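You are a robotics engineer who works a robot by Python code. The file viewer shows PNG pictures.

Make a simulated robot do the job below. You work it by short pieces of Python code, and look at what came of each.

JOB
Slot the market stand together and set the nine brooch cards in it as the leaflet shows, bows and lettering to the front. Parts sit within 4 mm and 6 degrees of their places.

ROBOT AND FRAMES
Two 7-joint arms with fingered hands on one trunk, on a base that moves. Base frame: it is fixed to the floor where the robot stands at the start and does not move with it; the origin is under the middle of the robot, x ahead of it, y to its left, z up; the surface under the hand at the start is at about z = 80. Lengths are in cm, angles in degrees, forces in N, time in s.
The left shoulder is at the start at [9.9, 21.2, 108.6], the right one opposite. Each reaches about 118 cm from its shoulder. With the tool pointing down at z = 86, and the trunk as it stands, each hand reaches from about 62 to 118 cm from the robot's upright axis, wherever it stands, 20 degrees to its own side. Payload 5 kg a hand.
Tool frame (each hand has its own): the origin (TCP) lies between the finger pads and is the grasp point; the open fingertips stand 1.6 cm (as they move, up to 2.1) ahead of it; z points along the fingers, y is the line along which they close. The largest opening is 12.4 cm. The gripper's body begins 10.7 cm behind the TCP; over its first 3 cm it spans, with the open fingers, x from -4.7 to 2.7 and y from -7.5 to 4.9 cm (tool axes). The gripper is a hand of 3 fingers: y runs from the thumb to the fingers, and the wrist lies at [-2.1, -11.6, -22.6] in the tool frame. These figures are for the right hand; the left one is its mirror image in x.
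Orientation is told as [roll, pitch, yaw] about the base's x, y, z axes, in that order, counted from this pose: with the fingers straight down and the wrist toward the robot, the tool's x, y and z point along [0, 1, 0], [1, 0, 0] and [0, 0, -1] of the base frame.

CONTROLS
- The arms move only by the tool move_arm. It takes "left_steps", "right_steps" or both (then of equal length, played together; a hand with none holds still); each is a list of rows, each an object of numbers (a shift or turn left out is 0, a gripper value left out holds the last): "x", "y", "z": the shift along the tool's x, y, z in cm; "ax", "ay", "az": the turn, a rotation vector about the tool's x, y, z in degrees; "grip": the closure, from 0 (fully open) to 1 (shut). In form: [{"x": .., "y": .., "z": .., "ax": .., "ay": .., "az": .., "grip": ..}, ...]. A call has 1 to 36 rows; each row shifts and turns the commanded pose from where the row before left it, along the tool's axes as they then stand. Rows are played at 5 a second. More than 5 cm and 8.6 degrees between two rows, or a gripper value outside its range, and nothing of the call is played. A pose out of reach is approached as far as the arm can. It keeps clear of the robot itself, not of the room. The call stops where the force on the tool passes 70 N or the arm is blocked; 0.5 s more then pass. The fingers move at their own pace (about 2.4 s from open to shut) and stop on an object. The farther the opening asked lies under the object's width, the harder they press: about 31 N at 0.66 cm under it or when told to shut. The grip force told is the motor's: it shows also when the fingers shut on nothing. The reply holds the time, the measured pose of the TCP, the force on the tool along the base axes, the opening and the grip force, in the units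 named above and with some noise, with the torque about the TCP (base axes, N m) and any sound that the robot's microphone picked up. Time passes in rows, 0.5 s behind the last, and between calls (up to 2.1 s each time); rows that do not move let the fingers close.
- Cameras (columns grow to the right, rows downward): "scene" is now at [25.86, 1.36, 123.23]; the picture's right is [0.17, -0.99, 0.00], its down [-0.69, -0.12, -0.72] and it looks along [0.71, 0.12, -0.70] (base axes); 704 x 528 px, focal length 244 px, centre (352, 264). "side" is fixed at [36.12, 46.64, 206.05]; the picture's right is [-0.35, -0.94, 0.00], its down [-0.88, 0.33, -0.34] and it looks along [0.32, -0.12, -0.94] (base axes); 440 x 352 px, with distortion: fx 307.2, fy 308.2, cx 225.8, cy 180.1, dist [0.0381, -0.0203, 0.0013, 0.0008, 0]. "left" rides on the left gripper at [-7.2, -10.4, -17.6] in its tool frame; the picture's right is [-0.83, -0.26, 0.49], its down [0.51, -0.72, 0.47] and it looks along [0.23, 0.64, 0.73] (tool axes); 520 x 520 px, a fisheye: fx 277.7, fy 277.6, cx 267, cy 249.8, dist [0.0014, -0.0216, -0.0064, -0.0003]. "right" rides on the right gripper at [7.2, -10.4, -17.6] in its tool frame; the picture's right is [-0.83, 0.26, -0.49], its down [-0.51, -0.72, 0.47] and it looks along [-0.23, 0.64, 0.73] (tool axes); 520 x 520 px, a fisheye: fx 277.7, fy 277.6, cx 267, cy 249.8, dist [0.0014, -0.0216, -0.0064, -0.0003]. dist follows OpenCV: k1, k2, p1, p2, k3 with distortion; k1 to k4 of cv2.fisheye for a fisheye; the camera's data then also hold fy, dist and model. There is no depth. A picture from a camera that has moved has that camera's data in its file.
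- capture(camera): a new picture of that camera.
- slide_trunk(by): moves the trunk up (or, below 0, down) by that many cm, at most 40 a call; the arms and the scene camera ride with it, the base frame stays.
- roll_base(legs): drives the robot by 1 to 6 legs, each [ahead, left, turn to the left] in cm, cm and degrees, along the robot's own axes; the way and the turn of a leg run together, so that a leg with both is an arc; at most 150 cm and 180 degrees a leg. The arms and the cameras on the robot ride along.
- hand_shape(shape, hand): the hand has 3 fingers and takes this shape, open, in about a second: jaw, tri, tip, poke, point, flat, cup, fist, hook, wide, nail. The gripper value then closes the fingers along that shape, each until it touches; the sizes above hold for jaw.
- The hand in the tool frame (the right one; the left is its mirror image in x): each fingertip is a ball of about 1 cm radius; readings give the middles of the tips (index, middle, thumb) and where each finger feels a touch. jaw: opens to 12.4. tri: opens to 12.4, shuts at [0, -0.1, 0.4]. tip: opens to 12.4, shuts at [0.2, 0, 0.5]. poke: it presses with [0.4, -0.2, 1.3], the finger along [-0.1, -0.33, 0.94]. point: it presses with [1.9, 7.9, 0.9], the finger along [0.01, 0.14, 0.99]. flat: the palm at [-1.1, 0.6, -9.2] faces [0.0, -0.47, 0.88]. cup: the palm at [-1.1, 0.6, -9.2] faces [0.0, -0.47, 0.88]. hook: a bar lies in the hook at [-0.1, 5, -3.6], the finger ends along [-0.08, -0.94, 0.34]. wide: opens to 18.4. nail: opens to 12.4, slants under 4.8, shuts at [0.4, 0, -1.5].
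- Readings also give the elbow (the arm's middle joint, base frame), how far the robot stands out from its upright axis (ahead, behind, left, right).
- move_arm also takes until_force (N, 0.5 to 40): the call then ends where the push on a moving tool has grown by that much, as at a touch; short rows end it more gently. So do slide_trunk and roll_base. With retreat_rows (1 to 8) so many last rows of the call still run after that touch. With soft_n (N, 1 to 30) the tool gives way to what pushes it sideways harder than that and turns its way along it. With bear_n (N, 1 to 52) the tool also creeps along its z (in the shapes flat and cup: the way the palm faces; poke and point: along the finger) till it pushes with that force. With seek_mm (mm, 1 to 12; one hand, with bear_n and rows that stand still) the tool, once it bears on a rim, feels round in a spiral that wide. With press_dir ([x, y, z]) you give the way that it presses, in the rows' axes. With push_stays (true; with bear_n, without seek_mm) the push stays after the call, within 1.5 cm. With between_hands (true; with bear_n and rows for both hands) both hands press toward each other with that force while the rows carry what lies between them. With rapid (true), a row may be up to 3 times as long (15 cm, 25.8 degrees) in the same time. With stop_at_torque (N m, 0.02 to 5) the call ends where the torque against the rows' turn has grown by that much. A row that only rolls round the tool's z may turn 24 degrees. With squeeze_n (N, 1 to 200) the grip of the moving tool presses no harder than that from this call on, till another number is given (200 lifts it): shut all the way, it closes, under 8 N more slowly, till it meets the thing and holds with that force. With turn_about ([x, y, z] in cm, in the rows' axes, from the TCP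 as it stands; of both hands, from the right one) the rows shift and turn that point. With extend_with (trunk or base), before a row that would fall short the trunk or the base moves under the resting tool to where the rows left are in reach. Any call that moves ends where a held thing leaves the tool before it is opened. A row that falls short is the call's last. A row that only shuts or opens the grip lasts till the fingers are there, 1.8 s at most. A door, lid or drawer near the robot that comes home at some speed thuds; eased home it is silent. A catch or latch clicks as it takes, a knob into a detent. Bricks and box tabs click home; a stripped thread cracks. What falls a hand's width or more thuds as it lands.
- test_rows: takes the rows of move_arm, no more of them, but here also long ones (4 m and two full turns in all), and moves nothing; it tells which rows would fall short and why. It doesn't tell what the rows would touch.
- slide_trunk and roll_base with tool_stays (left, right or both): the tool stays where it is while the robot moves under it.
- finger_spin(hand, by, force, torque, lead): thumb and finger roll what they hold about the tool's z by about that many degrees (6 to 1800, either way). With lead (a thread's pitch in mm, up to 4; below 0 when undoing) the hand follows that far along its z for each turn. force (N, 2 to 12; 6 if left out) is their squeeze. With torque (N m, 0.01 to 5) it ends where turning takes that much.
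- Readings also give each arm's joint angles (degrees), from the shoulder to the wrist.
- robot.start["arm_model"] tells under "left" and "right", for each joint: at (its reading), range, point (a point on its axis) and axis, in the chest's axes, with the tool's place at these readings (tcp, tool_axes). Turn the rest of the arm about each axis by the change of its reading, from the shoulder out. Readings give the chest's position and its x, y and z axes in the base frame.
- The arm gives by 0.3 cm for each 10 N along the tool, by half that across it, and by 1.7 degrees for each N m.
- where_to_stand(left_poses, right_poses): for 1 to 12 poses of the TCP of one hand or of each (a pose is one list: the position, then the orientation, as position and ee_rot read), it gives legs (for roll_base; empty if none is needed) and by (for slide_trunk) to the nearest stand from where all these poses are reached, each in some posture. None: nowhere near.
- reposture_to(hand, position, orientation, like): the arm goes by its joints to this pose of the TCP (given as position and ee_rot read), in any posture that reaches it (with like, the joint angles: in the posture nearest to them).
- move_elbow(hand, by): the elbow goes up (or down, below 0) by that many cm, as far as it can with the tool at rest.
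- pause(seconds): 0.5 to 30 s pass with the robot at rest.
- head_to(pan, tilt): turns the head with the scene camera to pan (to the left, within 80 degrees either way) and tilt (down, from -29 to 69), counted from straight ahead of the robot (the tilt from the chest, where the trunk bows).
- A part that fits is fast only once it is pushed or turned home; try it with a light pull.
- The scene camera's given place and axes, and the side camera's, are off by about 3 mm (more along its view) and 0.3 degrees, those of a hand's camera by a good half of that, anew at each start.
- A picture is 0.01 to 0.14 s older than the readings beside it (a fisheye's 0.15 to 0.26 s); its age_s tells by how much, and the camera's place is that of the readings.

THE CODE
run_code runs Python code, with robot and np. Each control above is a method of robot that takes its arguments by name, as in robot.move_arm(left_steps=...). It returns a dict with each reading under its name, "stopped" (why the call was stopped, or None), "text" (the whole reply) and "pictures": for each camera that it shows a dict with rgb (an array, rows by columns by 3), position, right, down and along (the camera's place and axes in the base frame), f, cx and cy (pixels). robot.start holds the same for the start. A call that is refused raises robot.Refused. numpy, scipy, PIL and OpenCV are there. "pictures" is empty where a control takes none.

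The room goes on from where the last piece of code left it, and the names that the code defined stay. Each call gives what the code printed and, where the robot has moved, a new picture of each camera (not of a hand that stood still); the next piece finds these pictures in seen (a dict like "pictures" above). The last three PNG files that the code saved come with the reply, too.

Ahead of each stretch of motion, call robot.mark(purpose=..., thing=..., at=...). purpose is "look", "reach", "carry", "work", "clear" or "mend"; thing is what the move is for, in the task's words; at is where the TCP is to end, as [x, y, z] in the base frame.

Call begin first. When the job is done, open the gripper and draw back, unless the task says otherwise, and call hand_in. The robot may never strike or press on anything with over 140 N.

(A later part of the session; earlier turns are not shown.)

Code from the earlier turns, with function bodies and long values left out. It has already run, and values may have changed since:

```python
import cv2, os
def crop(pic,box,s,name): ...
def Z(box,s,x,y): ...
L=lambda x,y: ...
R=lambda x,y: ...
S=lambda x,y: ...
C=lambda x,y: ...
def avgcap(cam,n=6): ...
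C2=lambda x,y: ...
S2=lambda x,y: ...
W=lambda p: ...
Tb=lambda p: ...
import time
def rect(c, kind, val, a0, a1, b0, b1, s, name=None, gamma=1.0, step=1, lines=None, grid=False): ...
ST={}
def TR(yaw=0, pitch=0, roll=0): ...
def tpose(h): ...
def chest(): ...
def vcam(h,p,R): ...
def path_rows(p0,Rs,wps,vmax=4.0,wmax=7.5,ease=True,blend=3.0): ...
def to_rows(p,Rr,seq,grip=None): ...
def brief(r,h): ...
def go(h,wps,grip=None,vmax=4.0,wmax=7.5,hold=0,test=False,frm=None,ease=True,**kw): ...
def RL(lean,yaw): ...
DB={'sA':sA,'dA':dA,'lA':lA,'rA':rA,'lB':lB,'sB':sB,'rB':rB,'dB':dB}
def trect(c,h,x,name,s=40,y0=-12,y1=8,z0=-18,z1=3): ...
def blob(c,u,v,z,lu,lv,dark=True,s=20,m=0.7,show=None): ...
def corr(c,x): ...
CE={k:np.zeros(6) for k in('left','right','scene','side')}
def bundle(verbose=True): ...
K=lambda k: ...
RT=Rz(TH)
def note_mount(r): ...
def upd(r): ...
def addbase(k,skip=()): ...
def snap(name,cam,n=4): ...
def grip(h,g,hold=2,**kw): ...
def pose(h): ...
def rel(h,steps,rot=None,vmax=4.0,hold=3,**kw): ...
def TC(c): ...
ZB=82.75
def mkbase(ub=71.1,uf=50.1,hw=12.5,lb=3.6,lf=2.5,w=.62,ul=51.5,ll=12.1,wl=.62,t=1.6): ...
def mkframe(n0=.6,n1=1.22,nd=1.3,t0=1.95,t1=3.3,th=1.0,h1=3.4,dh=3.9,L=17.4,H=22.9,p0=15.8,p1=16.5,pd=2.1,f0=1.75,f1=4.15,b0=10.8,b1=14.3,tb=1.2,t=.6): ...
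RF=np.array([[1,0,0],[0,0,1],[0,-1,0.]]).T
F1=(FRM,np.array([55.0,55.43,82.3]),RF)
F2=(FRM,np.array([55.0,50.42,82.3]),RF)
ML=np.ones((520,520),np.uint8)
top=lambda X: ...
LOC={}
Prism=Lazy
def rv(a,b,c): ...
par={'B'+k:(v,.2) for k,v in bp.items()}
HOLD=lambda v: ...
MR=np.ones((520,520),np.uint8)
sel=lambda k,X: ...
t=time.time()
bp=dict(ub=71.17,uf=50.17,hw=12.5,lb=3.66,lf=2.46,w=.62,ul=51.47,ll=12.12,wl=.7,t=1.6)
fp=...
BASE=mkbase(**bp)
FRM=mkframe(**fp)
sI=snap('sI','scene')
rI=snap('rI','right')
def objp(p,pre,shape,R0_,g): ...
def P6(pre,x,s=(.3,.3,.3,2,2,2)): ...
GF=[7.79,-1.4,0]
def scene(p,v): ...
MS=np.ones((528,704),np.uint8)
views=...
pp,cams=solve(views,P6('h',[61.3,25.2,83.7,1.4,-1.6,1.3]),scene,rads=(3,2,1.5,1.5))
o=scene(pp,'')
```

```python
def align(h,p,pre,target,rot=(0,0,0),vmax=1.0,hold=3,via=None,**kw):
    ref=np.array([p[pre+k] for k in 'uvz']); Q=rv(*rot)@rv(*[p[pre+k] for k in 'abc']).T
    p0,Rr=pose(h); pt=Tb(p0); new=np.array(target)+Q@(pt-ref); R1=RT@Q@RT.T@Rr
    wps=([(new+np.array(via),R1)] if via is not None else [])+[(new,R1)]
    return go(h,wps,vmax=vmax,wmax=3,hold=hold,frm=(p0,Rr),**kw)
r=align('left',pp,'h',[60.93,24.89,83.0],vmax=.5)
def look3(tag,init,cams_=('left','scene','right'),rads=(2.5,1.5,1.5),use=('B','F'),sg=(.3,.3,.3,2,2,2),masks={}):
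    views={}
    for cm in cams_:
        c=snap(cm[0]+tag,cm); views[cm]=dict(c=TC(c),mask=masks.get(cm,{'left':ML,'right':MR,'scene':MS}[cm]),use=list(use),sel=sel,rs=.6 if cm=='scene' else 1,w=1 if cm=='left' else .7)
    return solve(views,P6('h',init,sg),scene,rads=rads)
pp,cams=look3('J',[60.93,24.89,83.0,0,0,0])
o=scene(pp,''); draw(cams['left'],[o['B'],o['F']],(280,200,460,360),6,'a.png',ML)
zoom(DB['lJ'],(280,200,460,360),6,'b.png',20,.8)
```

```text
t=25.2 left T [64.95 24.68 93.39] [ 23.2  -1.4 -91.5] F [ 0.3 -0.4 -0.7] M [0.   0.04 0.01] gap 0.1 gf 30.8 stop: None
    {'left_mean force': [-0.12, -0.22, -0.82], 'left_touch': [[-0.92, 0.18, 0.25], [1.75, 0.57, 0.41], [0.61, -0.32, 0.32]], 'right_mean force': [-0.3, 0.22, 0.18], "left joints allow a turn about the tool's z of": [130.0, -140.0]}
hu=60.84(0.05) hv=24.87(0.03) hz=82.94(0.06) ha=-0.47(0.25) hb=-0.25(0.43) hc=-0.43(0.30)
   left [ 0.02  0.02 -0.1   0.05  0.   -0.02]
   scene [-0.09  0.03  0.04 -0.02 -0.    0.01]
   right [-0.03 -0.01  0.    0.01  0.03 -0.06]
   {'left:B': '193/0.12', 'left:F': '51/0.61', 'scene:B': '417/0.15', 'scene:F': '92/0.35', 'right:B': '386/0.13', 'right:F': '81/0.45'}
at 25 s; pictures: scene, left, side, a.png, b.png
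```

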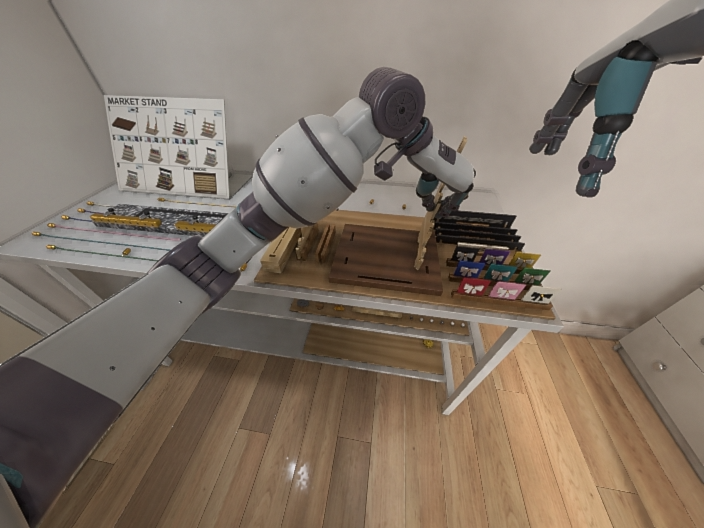

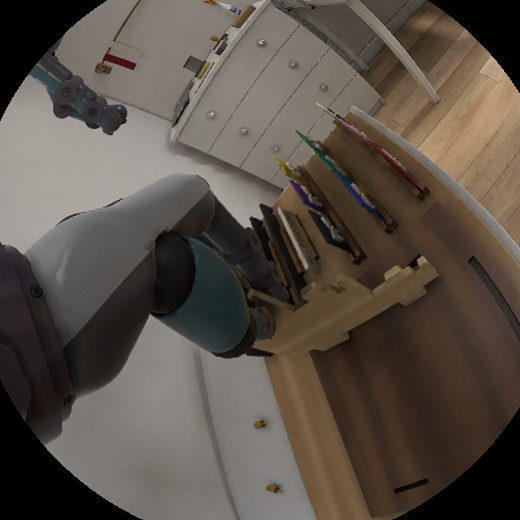

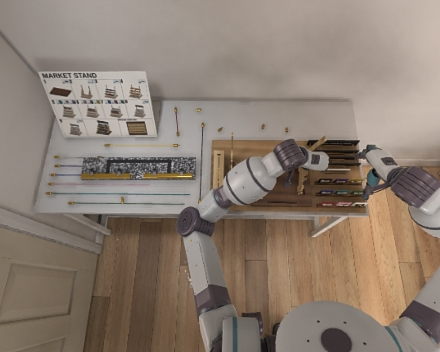

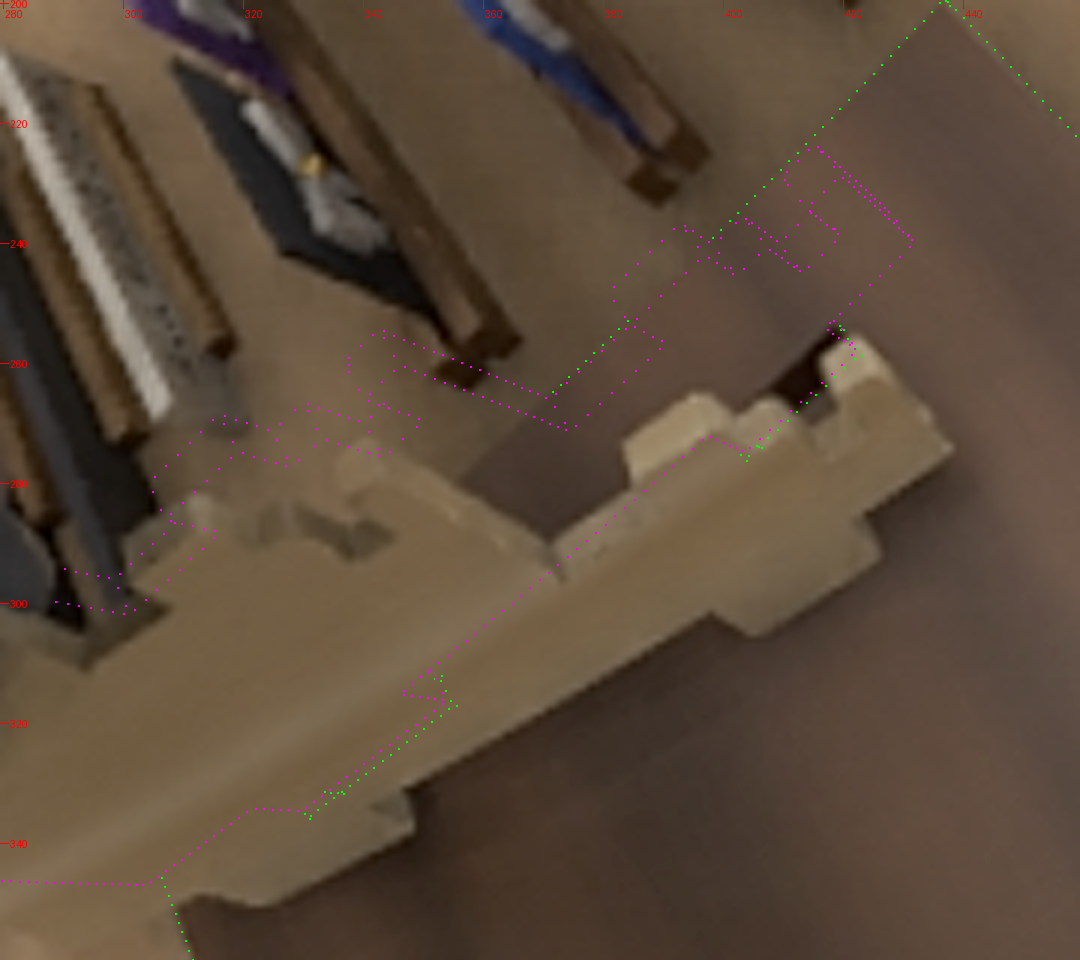

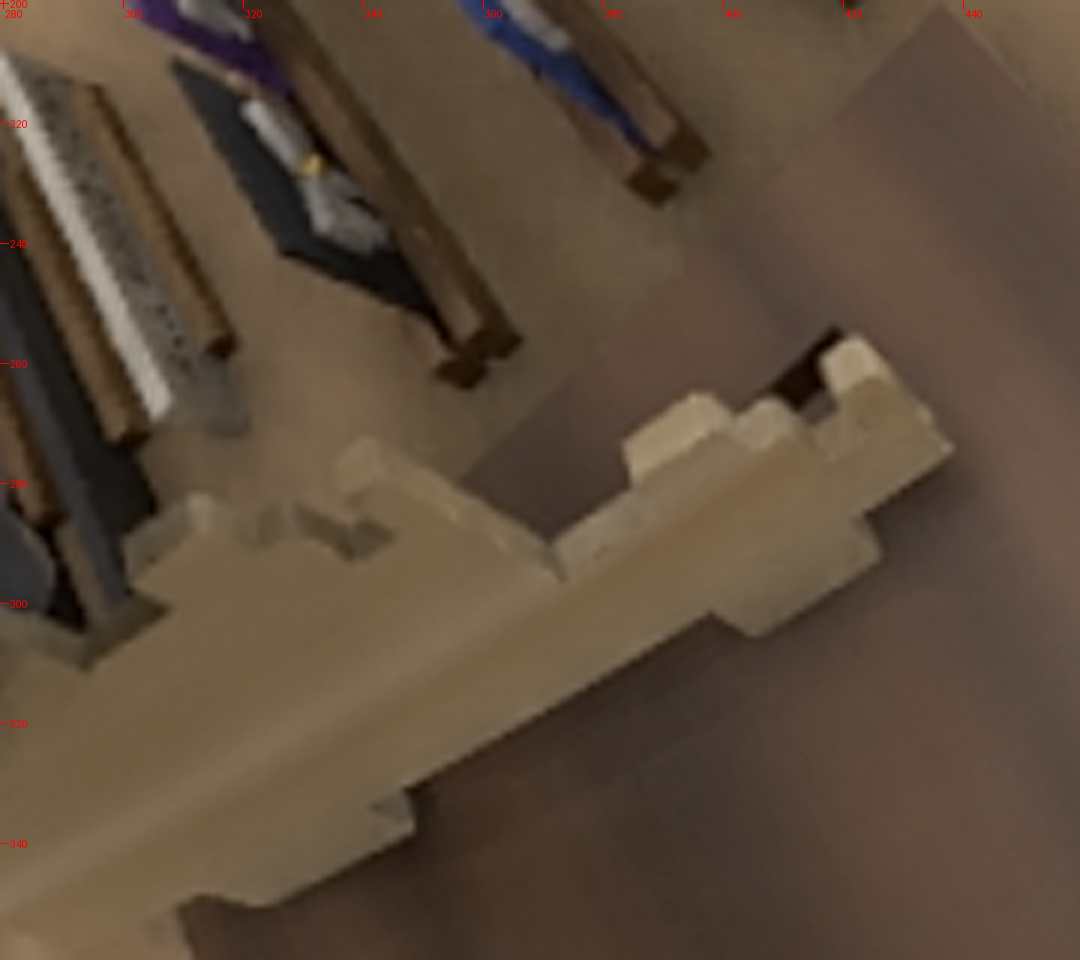

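```python
print(ST['left_fingertips'],ST['left_touch'])
def pnp(c,shape_pts,px,p0,R0_,gref,gworld,sg=.15):
    def f(x):
        Q=rv(*x[3:])@R0_; p=p0+x[:3]
        return np.r_[(proj(c,np.array(shape_pts)@Q.T+p)-px).ravel()/.7,(Q@gref+p-gworld)/sg]
    s=least_squares(f,np.zeros(6)); return p0+s.x[:3],rv(*s.x[3:])@R0_,s.x,s.fun.round(1)
Zp=lambda x,y:Z((280,200),6,x,y)
sp=[(0,0,-.29),(1.82,-1.4,-.29),(4.2,-1.4,-.29),(4.2,0,-.29),(10.8,-1.4,-.29),(14.38,-1.4,-.29),(5,3.03,-.29),(5,7.03,.29)]
px=np.array([Zp(953,449),Zp(882,556),Zp(760,637),Zp(713,613),Zp(414,829),Zp(265,906),Zp(565,580),Zp(372,438)])
p_,R_,x_,e=pnp(cams['left'],sp,px,np.array([53.1,24.9,84.4]),RF,np.array([11.8,9.1,0]),np.array([64.95,24.68,93.39]))
print(x_.round(2),e,p_+R_@GF)
pp,cams=look3('J',list(p_+R_@GF)+list(x_[3:]),rads=(3,2,1.5))
o=scene(pp,''); draw(cams['left'],[o['B'],o['F']],(220,200,460,380),5,'a.png',ML)
draw(cams['scene'],[o['B'],o['F']],(390,110,490,300),6,'b.png')
```

```text
[[-0.98, 0.62, 0.41], [1.74, 1.17, 0.58], [0.7, -1.01, 0.14]] [[-0.92, 0.18, 0.25], [1.75, 0.57, 0.41], [0.61, -0.32, 0.32]]
[ 1.32  2.73 -0.39  9.64 -3.37 -6.86] [ 0.5  0.9  0.7 -0.5 -1.3 -0.1  0.4 -0.4  1.2 -0.3 -1.2  0.6  0.  -0.5
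  0.6 -0.4  3.6  0.   1. ] [62.2347321  26.89282426 83.0100533 ]
hu=62.26(0.02) hv=26.89(0.02) hz=83.07(0.03) ha=9.67(0.10) hb=-3.55(0.18) hc=-6.62(0.11)
   left [-0.01 -0.01 -0.12  0.1  -0.06  0.04]
   scene [-0.08  0.09  0.02 -0.03 -0.01 -0.03]
   right [-0.04 -0.01 -0.03  0.03  0.01 -0.07]
   {'left:B': '205/0.12', 'left:F': '227/0.25', 'scene:B': '429/0.15', 'scene:F': '199/0.35', 'right:B': '415/0.13', 'right:F': '242/0.37'}
at 25 s; pictures: a.png, b.png
```

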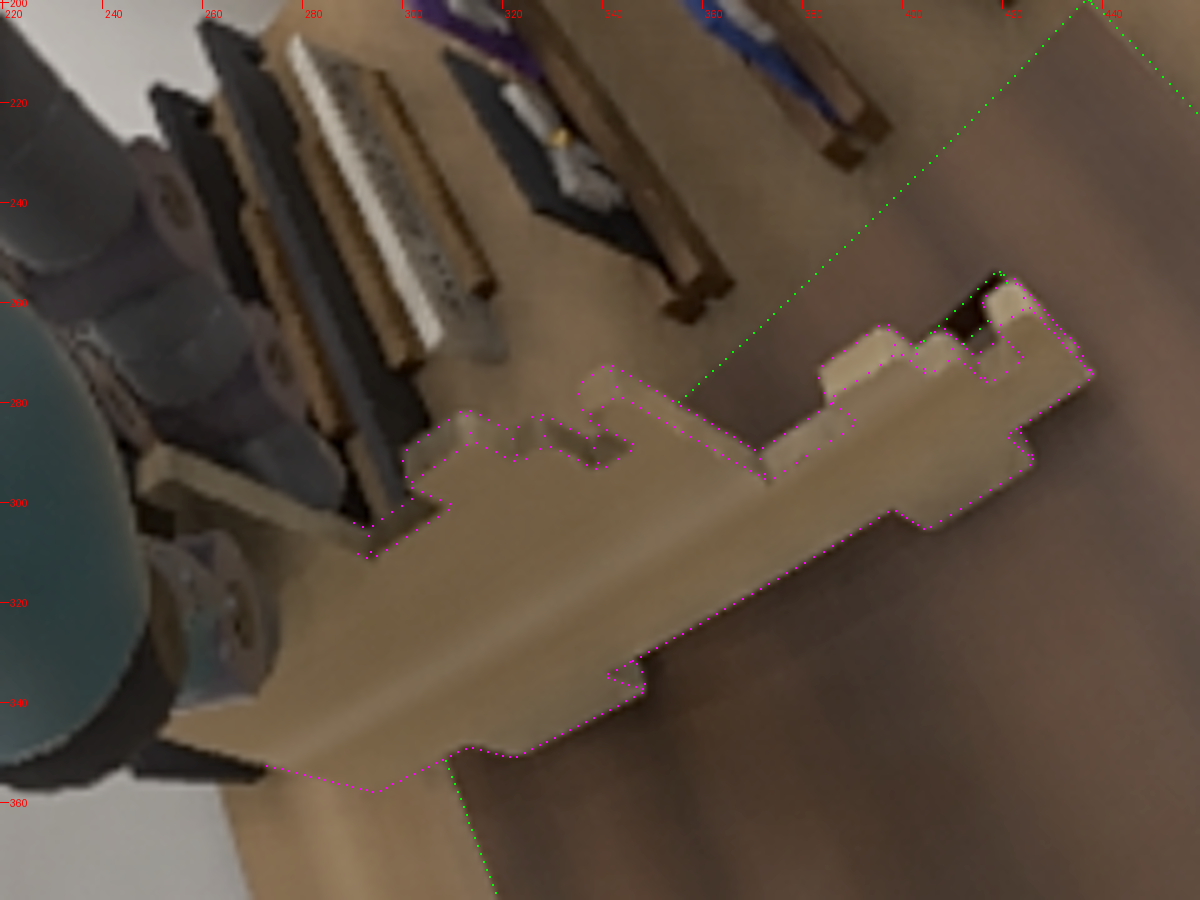

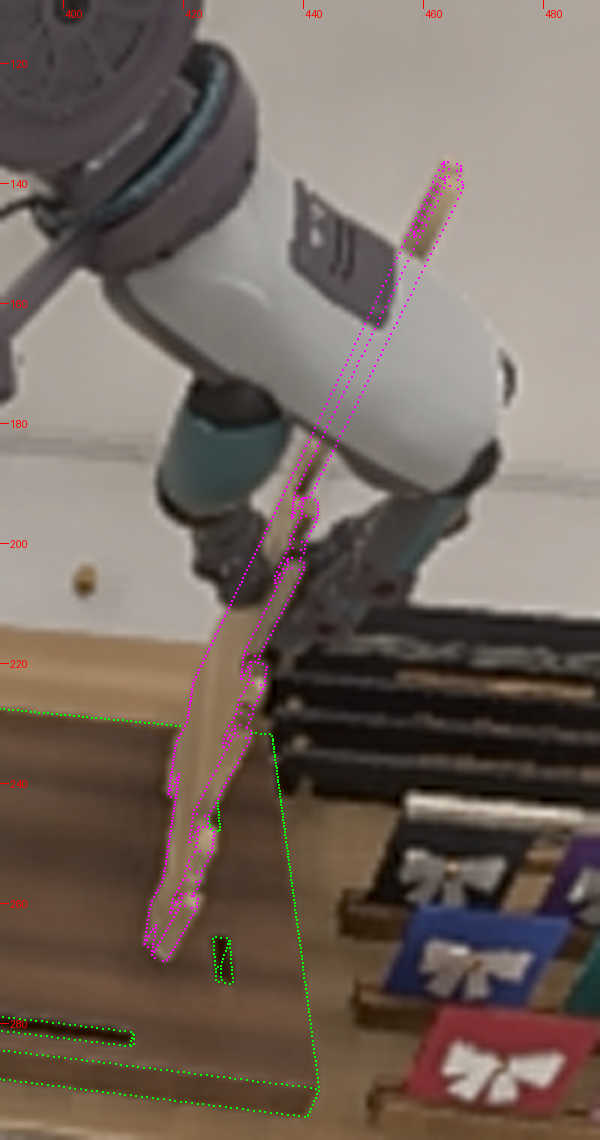

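```python
def predict(p,pre,a,b):
    # carry the object's pose along with the hand from pose a to pose b (base frame poses)
    Q=RT.T@b[1]@a[1].T@RT; ref=np.array([p[pre+k] for k in 'uvz'])
    return list(Tb(b[0])+Q@(ref-Tb(a[0])))+list(np.degrees(Rot.from_matrix(Q@rv(*[p[pre+k] for k in 'abc'])).as_rotvec()))
robot.mark(purpose='carry',thing='side frame',at=list(W([65.2,25,92])))
a=pose('left')
r=rel('left',[[0,0,.7]],vmax=.5,hold=4,grip=1.0,squeeze_n=12); print(r['left_fingertips'])
ini=predict(pp,'h',a,pose('left')); print(np.round(ini,2))
pp,cams=look3('K',ini,rads=(5,3,2,1.5))
o=scene(pp,''); draw(cams['left'],[o['B'],o['F']],(220,200,460,380),5,'a.png',ML)
```

```text
t=26.8 left T [64.91 24.71 93.95] [ 23.2  -1.4 -91.5] F [-0.4  0.7 -0.4] M [-0.01  0.04  0.  ] gap 0.12 gf 12.5 stop: None
    {'left_mean force': [0.17, 0.17, -0.42], 'left_touch': [[-0.86, 0.2, 0.49], [1.52, 0.14, 0.44], [-0.11, -0.38, 0.33]], 'right_mean force': [-0.19, -0.2, 0.05], "left joints allow a turn about the tool's z of": [130.0, -140.0]}
[[-0.76, 1.02, 0.55], [1.55, 0.85, 0.44], [-0.08, -1.17, 0.34]]
[62.23 26.92 83.63  9.69 -3.54 -6.56]
hu=62.49(0.06) hv=26.71(0.06) hz=83.11(0.07) ha=10.02(0.46) hb=-4.15(0.70) hc=-6.11(0.26)
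   left [-0.01 -0.05 -0.05  0.06  0.01 -0.11]
   scene [-0.08  0.04  0.02 -0.04 -0.01  0.05]
   right [-0.03  0.03 -0.05  0.    0.01 -0.05]
   {'left:B': '210/0.13', 'left:F': '39/0.46', 'scene:B': '411/0.15', 'scene:F': '76/0.38', 'right:B': '403/0.23', 'right:F': '46/0.68'}
at 27 s; pictures: scene, left, side, a.png
```

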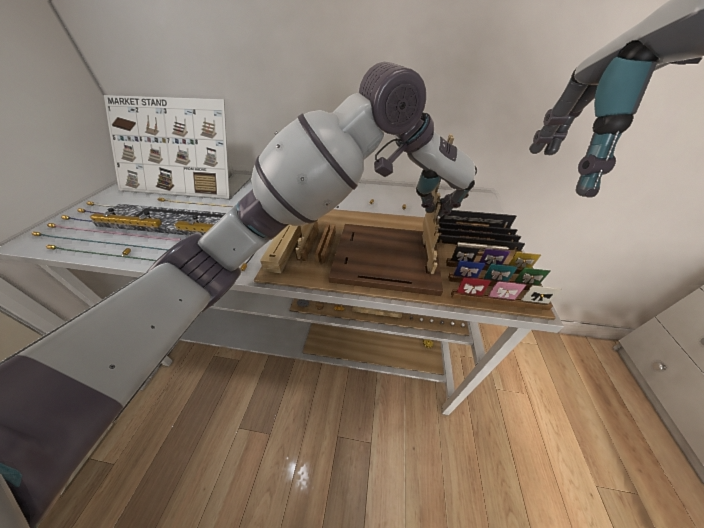

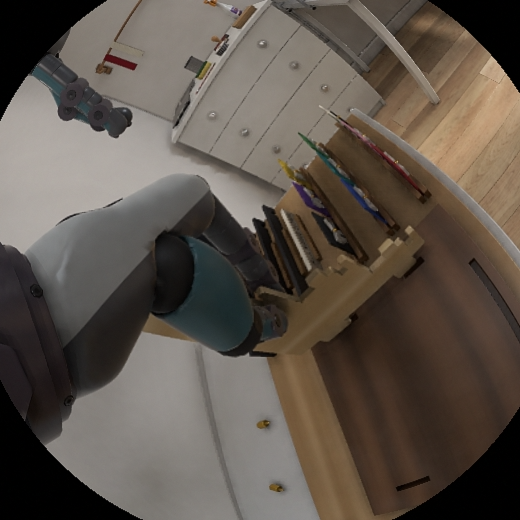

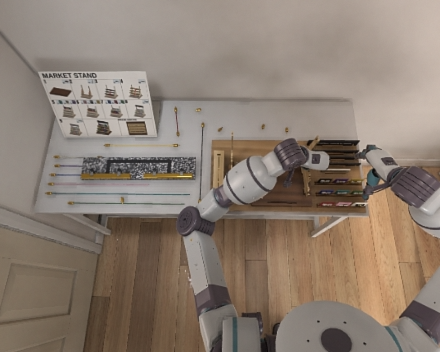

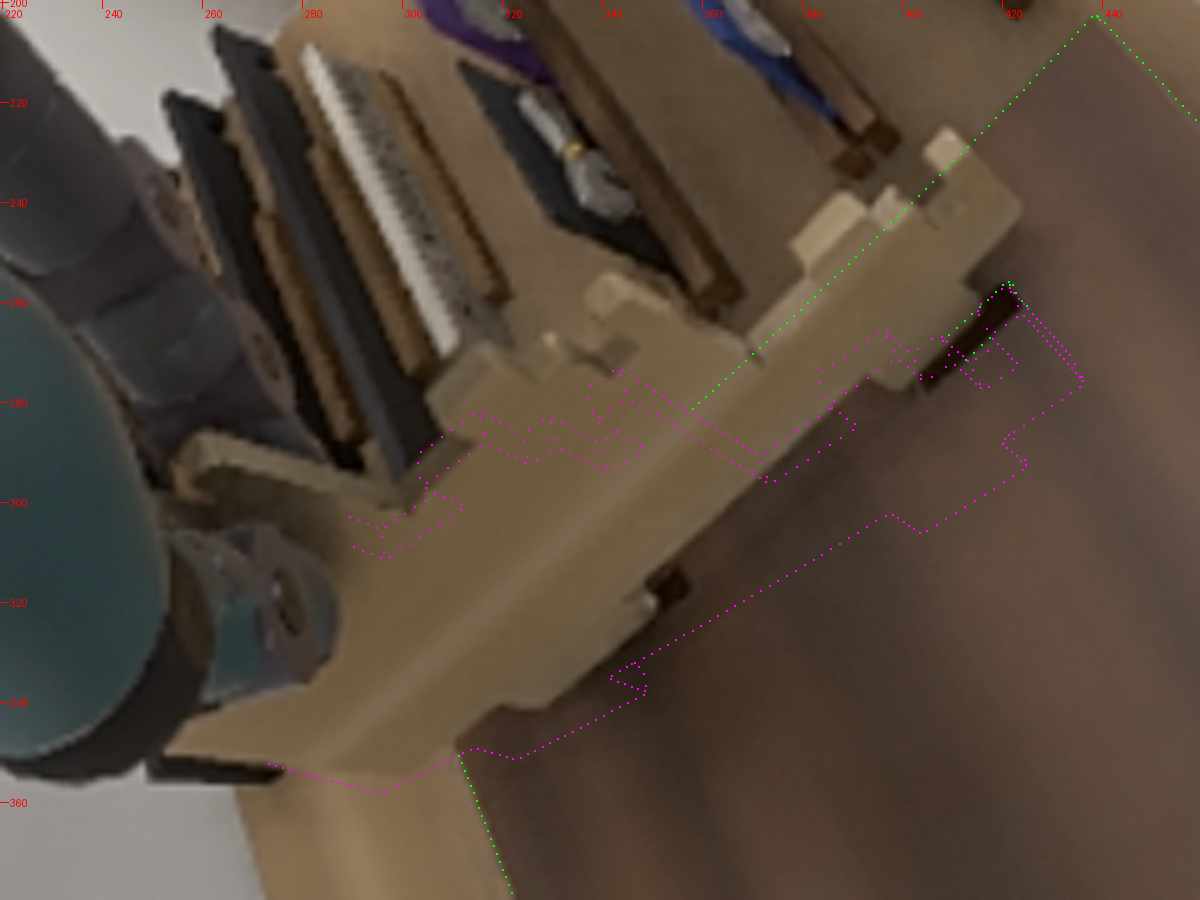

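```python
def coarse(cs,masks,name,init,sg,pre='h',base={},gripl=None,iters=8,n=150,seed=0):
    # cross-entropy search of an object's pose on the gradient across its edges
    rng=np.random.default_rng(seed); mu=np.array(init,float); C=np.diag(np.array(sg,float)**2)
    mk=lambda x:scene({**base,**{pre+k:x[i] for i,k in enumerate('uvzabc')}},'')
    for it in range(iters):
        sm=[2.0,2.0,1.5,1.5,1.2,1.0,.8,.8][min(it,7)]
        o=mk(mu); I,J,F=o[name][0].idx(.4); V=wverts(o[name]); X=V[I]*(1-F)+V[J]*F; D=[]
        for c,m in zip(cs,masks):
            v=vis(c,X,list(o.values()),m); g=cv2.GaussianBlur((255*(c['rgb']/255.)**.8).astype(np.float32),(0,0),sm)
            D.append((c,v,cv2.Sobel(g,cv2.CV_32F,1,0)/8*sm,cv2.Sobel(g,cv2.CV_32F,0,1)/8*sm))
        xs=rng.multivariate_normal(mu,C,n); xs[0]=mu; sc=[]
        for x in xs:
            ob=mk(x)[name]; V=wverts(ob); s=0
            for c,v,gx,gy in D:
                A=V[I[v]];B=V[J[v]];X=A*(1-F[v])+B*F[v]; uv=proj(c,X); t=proj(c,X+.01*(B-A))-uv; t/=np.linalg.norm(t,axis=1)[:,None]+1e-9
                q=np.clip(np.round(uv).astype(int),0,[gx.shape[1]-1,gx.shape[0]-1])
                a=np.linalg.norm(gx[q[:,1],q[:,0]]*-t[:,1:]+gy[q[:,1],q[:,0]]*t[:,:1],axis=1); b=np.linalg.norm(gx[q[:,1],q[:,0]]*t[:,:1]+gy[q[:,1],q[:,0]]*t[:,1:],axis=1)
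                s+=np.sum(np.clip(a-b,0,6))
            sc.append(s)
        el=xs[np.argsort(sc)[-n//8:]]; C=np.cov((el-mu).T)*.5+.5*((el-mu).T@(el-mu))/len(el)+np.diag(np.array(sg)**2)*.002; mu=el.mean(0)
    return mu
ini=coarse([cams['left'],cams['right']],[ML,MR],'F',[61.2,24.6,83.6,-1,0,1],[.3,.4,.2,2,1.5,2]); print(ini.round(2))
pp,cams=look3('K',ini,rads=(3,2,1.5))
o=scene(pp,''); draw(cams['left'],[o['B'],o['F']],(220,200,460,380),5,'a.png',ML)
```

```text
[61.45 24.78 83.28  1.13 -3.    3.82]
hu=61.48(0.02) hv=24.85(0.02) hz=83.19(0.03) ha=1.55(0.09) hb=-3.35(0.15) hc=4.20(0.10)
   left [-0.02 -0.01 -0.07  0.02 -0.03 -0.15]
   scene [-0.08  0.05  0.03 -0.03 -0.   -0.01]
   right [-0.01 -0.03  0.    0.01  0.03  0.01]
   {'left:B': '228/0.12', 'left:F': '270/0.24', 'scene:B': '410/0.15', 'scene:F': '246/0.22', 'right:B': '381/0.14', 'right:F': '235/0.25'}
at 27 s; pictures: a.png
```

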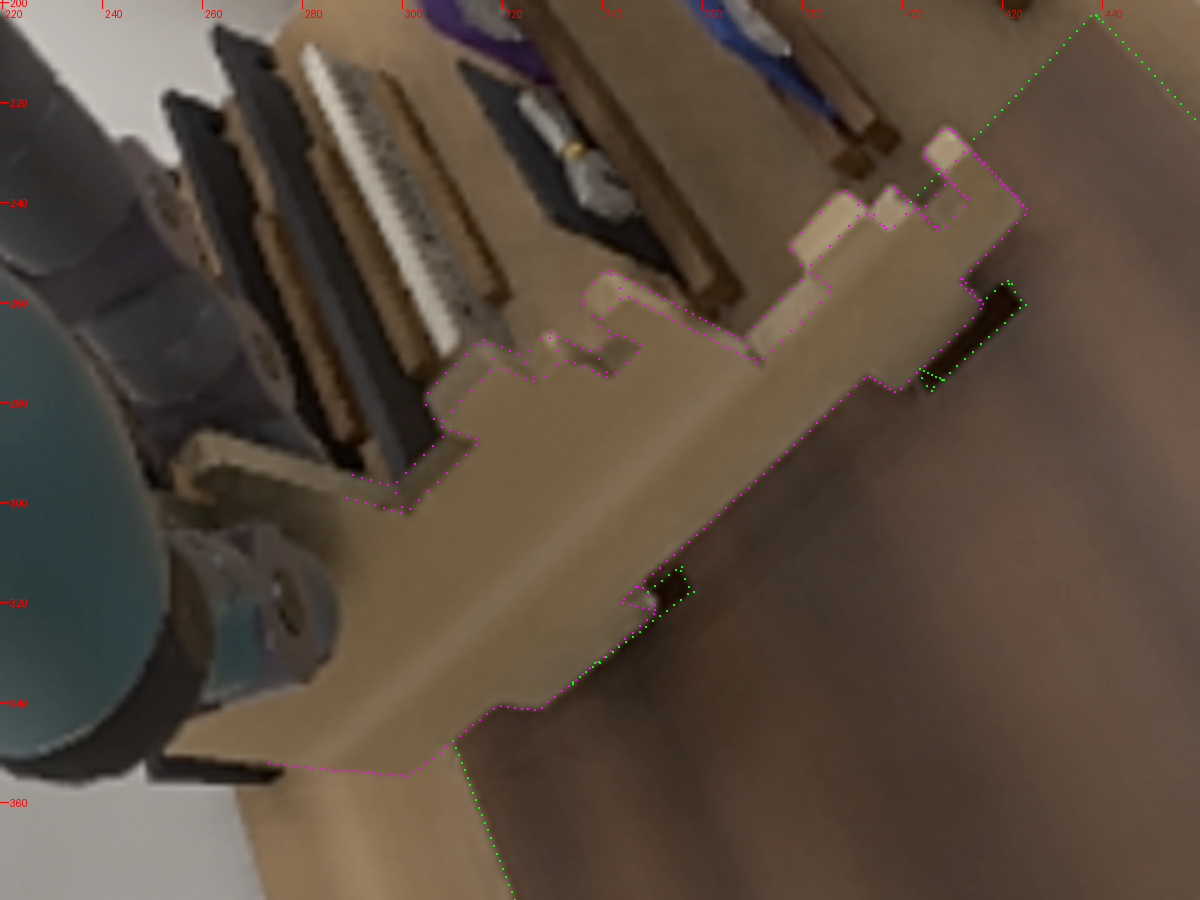

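```python
r=align('left',pp,'h',[60.93,24.89,83.2],vmax=.5); print(r['left_fingertips'])
def lookc(tag,init,sg=(.2,.2,.2,1.5,1.5,1.5),cams_=('left','scene','right'),name='F',use=('B','F'),masks={},sgp=(.3,.3,.3,2,2,2)):
    views={}
    for cm in cams_:
        c=snap(cm[0]+tag,cm); views[cm]=dict(c=TC(c),mask=masks.get(cm,{'left':ML,'right':MR,'scene':MS}[cm]),use=[u for u in use if u!=name],sel=sel,rs=.6 if cm=='scene' else 1,w=1 if cm=='left' else .7)
    _,cs=solve(views,P6('h',init),scene,rads=(3,2),verbose=False)
    hc=[k for k in cams_ if k!='scene']
    ini=coarse([cs[k] for k in hc],[views[k]['mask'] for k in hc],name,init,sg); print('coarse',ini.round(2))
    for cm in cams_: views[cm]['use']=list(use)
    return solve(views,P6('h',ini,sgp),scene,rads=(3,2,1.5))
pp,cams=lookc('L',[60.93,24.89,83.2,0,0,0])
o=scene(pp,''); draw(cams['left'],[o['B'],o['F']],(220,200,460,380),5,'a.png',ML)
```

```text
t=28.3 left T [65.   24.75 93.79] [ 19.7  -2.9 -95.2] F [ 0.6  0.7 -0.2] M [ 0.03 -0.01  0.  ] gap 0.14 gf 12.4 stop: None
    {'left_mean force': [-0.15, -0.09, -0.23], 'left_touch': [[-0.88, 0.26, 0.52], [1.48, 0.08, 0.35], [-0.15, -0.37, 0.37]], 'right_mean force': [-0.12, -0.03, 0.18], "left joints allow a turn about the tool's z of": [130.0, -140.0]}
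[[-0.77, 0.99, 0.49], [1.45, 0.83, 0.47], [-0.08, -1.17, 0.34]]
coarse [60.9  25.2  83.18  1.21  0.84 -1.31]
hu=60.93(0.02) hv=25.23(0.02) hz=83.25(0.03) ha=1.22(0.09) hb=0.53(0.15) hc=-1.59(0.10)
   left [ 0.03  0.13 -0.04  0.09  0.06  0.01]
   scene [-0.08  0.07  0.02 -0.04 -0.01 -0.04]
   right [-0.04 -0.03  0.03  0.01 -0.01 -0.  ]
   {'left:B': '240/0.13', 'left:F': '250/0.24', 'scene:B': '419/0.15', 'scene:F': '211/0.23', 'right:B': '405/0.14', 'right:F': '274/0.24'}
at 28 s; pictures: scene, left, side, a.png
```

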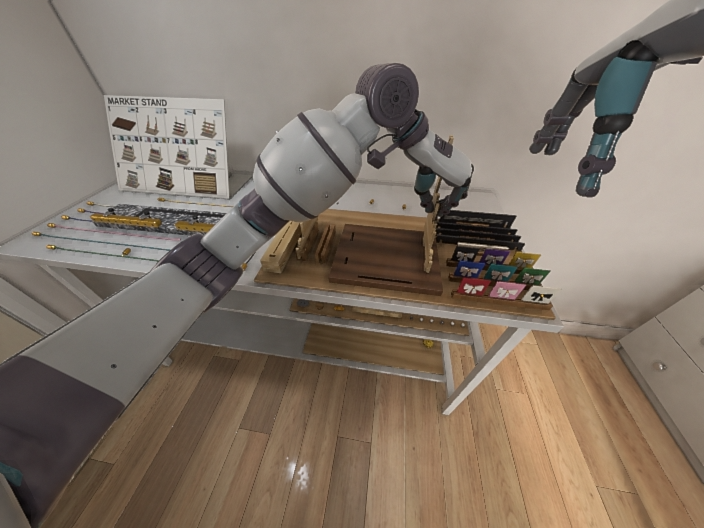

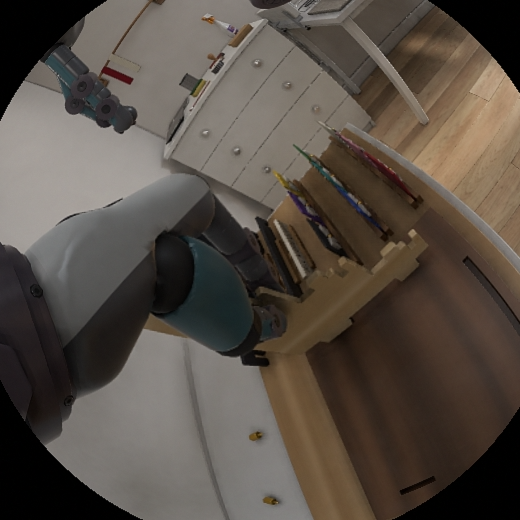

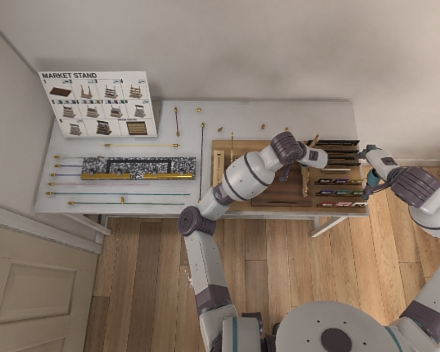

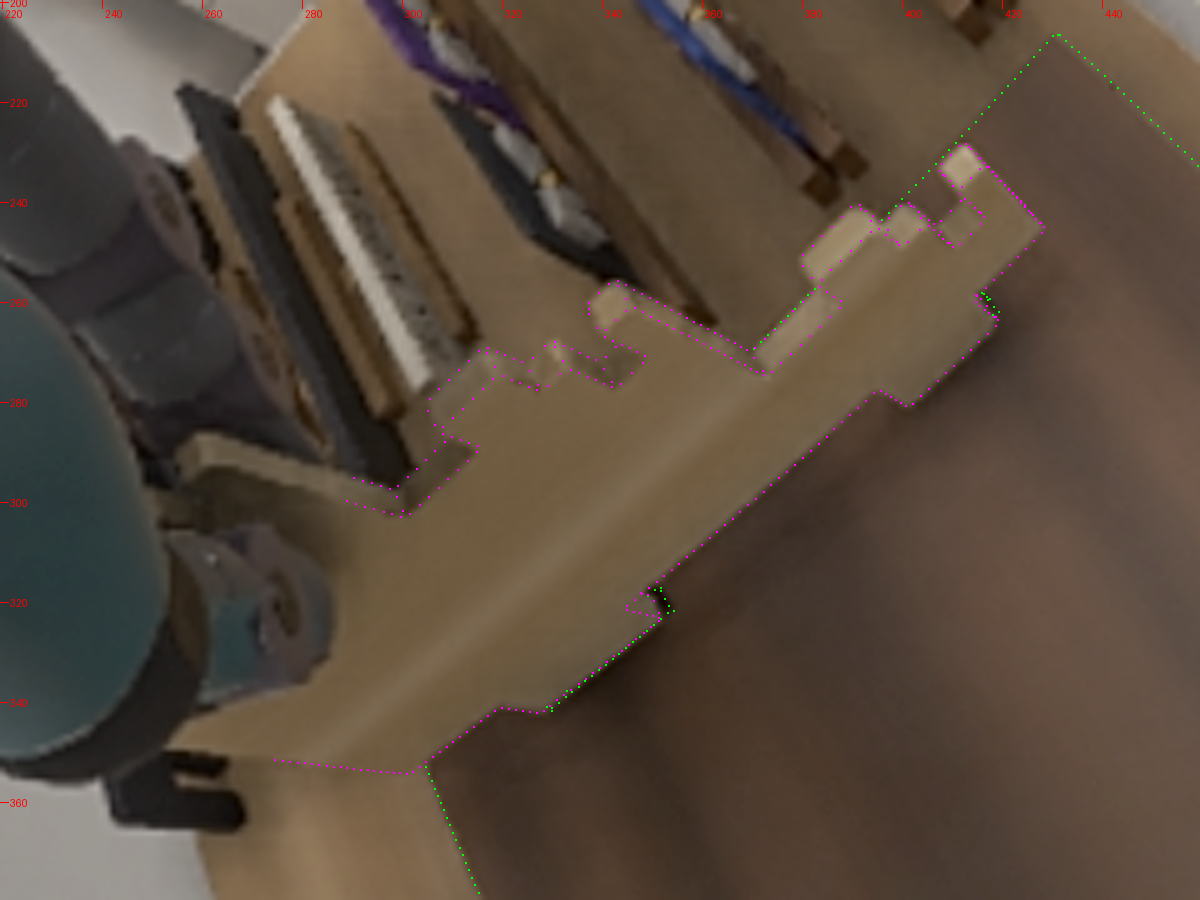

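```python
r=align('left',pp,'h',[60.93,24.89,82.95],vmax=.5); print(r['left_fingertips'])
pp,cams=lookc('M',[60.93,24.89,82.95,0,0,0])
o=scene(pp,''); draw(cams['left'],[o['B'],o['F']],(280,220,450,370),6,'a.png',ML)
```

```text
t=29.2 left T [65.03 24.79 93.5 ] [ 20.5  -4.3 -94.2] F [-0.1 -0.4 -1. ] M [ 0.   -0.01 -0.01] gap 0.14 gf 12.0 stop: None
    {'left_mean force': [0.03, 0.08, -0.59], 'left_touch': [[-0.86, 0.23, 0.31], [1.56, 0.17, 0.34], [-0.04, -0.38, 0.36]], 'right_mean force': [0.04, 0.1, -0.2], "left joints allow a turn about the tool's z of": [130.0, -140.0]}
[[-0.77, 0.99, 0.49], [1.66, 0.96, 0.5], [-0.02, -1.16, 0.37]]
coarse [ 6.110e+01  2.492e+01  8.288e+01  2.400e-01 -9.400e-01 -6.000e-02]
hu=61.10(0.02) hv=24.88(0.02) hz=82.88(0.03) ha=-0.05(0.09) hb=-0.47(0.15) hc=-0.70(0.10)
   left [-0.06 -0.01 -0.08  0.11  0.05 -0.06]
   scene [-0.08  0.08  0.02 -0.05 -0.01 -0.02]
   right [-0.03 -0.04  0.    0.01 -0.   -0.  ]
   {'left:B': '220/0.13', 'left:F': '256/0.14', 'scene:B': '425/0.15', 'scene:F': '229/0.24', 'right:B': '392/0.19', 'right:F': '284/0.25'}
at 29 s; pictures: scene, left, side, a.png
```

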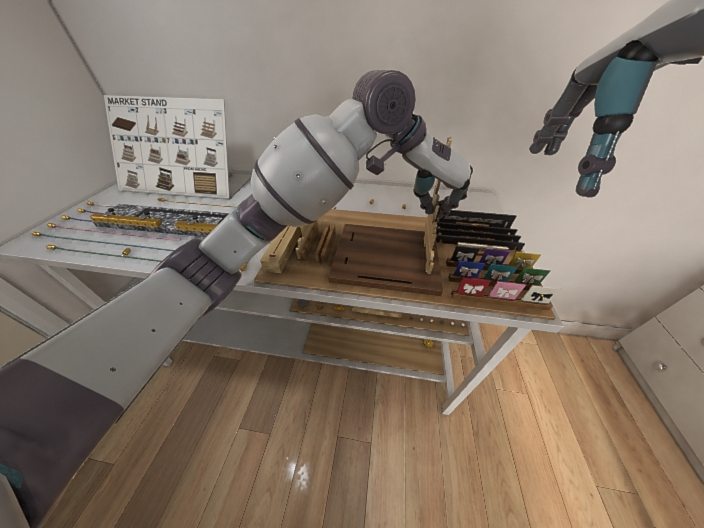

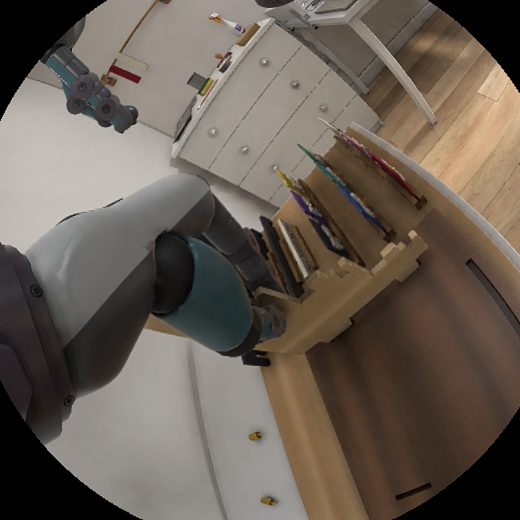

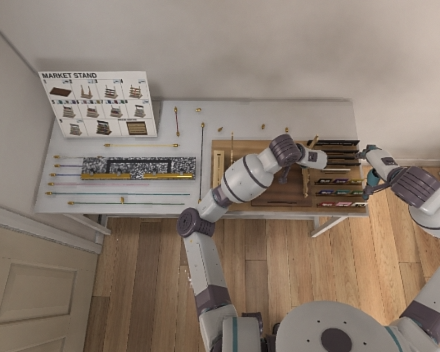

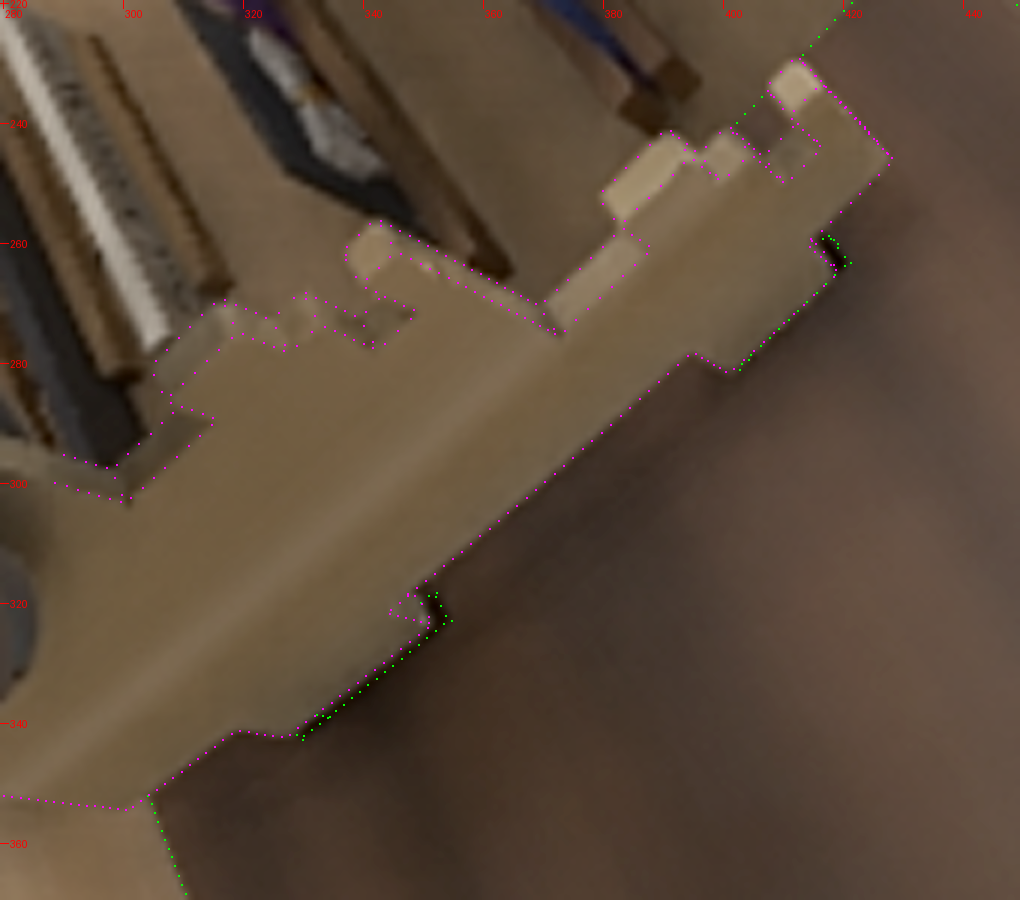

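```python
robot.mark(purpose='work',thing='side frame into the base slots',at=list(W([64.9,24.8,91.9])))
a=pose('left')
r=align('left',pp,'h',[60.92,24.89,81.2],via=[0,0,1.65],vmax=.2,until_force=3,hold=2)
ini=predict(pp,'h',a,pose('left')); print(np.round(ini,2),r['left_fingertips'])
pp,cams=lookc('N',ini)
o=scene(pp,''); draw(cams['left'],[o['B'],o['F']],(280,220,450,370),6,'a.png',ML)
```

```text
t=32.0 left T [64.88 24.72 91.85] [ 20.   -4.4 -93.4] F [0.3 0.2 0.2] M [0.02 0.01 0.01] gap 0.14 gf 12.1 stop: None
    {'left_mean force': [0.41, -0.42, -0.27], 'left_touch': [[-0.76, 0.19, 0.36], [1.57, 0.13, 0.42], [-0.03, -0.44, 0.34]], 'right_mean force': [-0.39, -0.1, 0.32], "left joints allow a turn about the tool's z of": [130.0, -140.0]}
[ 6.087e+01  2.475e+01  8.126e+01 -1.100e-01  4.000e-02  6.000e-02] [[-0.77, 0.99, 0.49], [1.66, 0.96, 0.5], [-0.02, -1.16, 0.37]]
coarse [ 6.089e+01  2.492e+01  8.125e+01  4.700e-01 -0.000e+00  5.000e-02]
hu=60.93(0.02) hv=24.88(0.02) hz=81.37(0.03) ha=0.01(0.10) hb=-0.12(0.18) hc=-0.26(0.11)
   left [-0.02  0.09 -0.03  0.1   0.01 -0.08]
   scene [-0.1   0.07  0.05 -0.04 -0.01 -0.03]
   right [-0.03 -0.03  0.03 -0.01 -0.    0.  ]
   {'left:B': '230/0.12', 'left:F': '214/0.24', 'scene:B': '430/0.15', 'scene:F': '213/0.22', 'right:B': '380/0.14', 'right:F': '258/0.25'}
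at 32 s; pictures: scene, left, side, a.png
```

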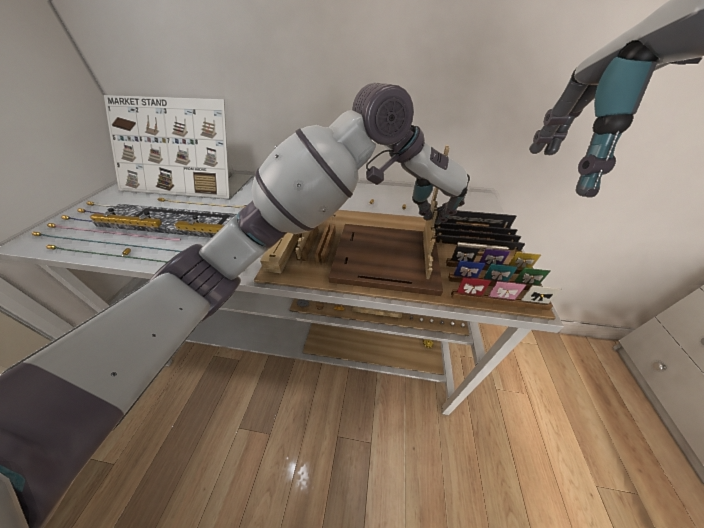

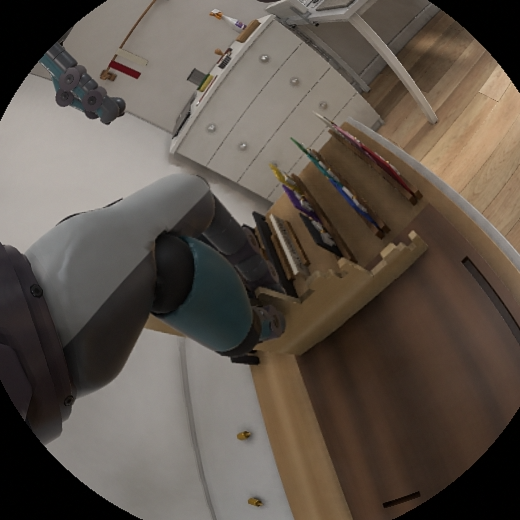

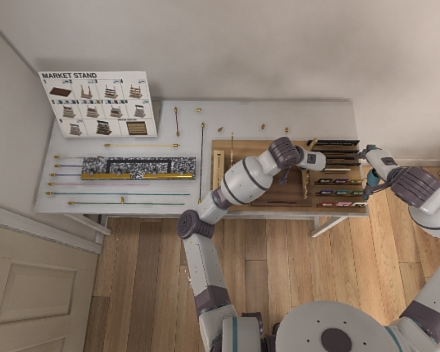

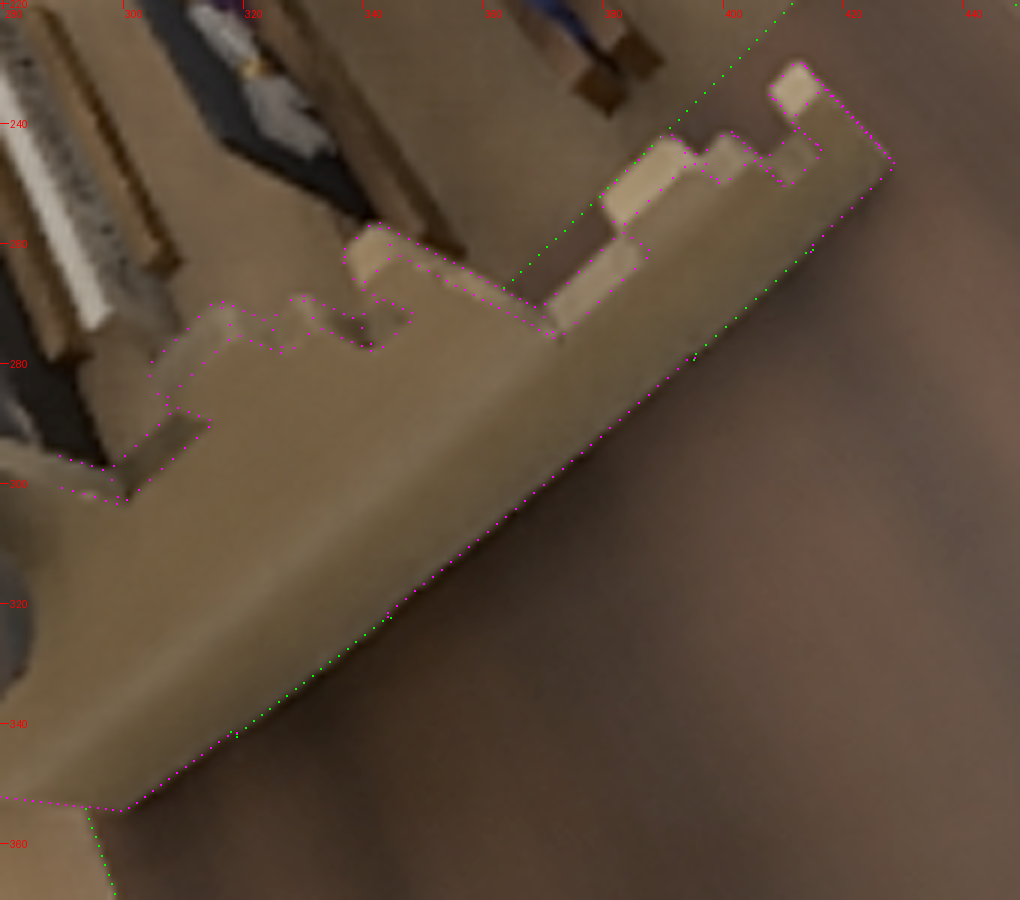

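```python
r=rel('left',[[0,0,-.5]],vmax=.12,until_force=5,hold=2,ease=False); print(r['text'][:600])
```

```text
t=33.7 left T [64.88 24.8  91.78] [ 20.   -4.4 -93.4] F [0.9 0.  0.3] M [ 0.   -0.01  0.05] gap 0.15 gf 12.0 stop: stopped in row 6 (left hand): the force on the tool changed by as much as was asked; the commanded pose now lies on the row's line, as far along as the tool got
    {'left_touch': [[-0.95, 0.2, 0.49], [1.55, 0.21, 0.39], [0.08, -0.36, 0.43]], "left joints allow a turn about the tool's z of": [130.0, -140.0], 'stopped in row 6 (left hand)': "the force on the tool changed by as much as was asked; the commanded pose now lies on the row's line, as far along as the tool got"}
time_s: 33.7
left_position: [69.47, -0.87, 91.81]
left_ee_rot: [20.0, -4.4, -115.0]
left_wrist_force: [0.8, -0.3, 0.3]
left_moment: [0.0, -0.01, 0.05]
left_finger_gap: 0.15
left_grasp_force: 12.0
left_shape: jaw
left_fingertips: [[-0.85, 0.92, 0.57], [1.63, 0.99, 0.5], [0.16, -1.19, 0.27]]
left_touch: [[-0.95, 0.2, 0.49], [1.55, 0.21, 0.39], [0.08, -0.36, 0.43]]
left_joint angles: [96.6, 20.2, -44.4, 101.1, 70.6, -80.7, -36.3]
left_elbow: [62.33, 49.88, 88.24]
right_position: [54.26, -8.79, 109.2]
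right_ee_rot: [-0.1, 0.0, -22.2]
right_wrist_force: [0.6, -0.5, -0.1]
right_moment: [0.0, -0.02,
at 34 s; pictures: scene, side
```

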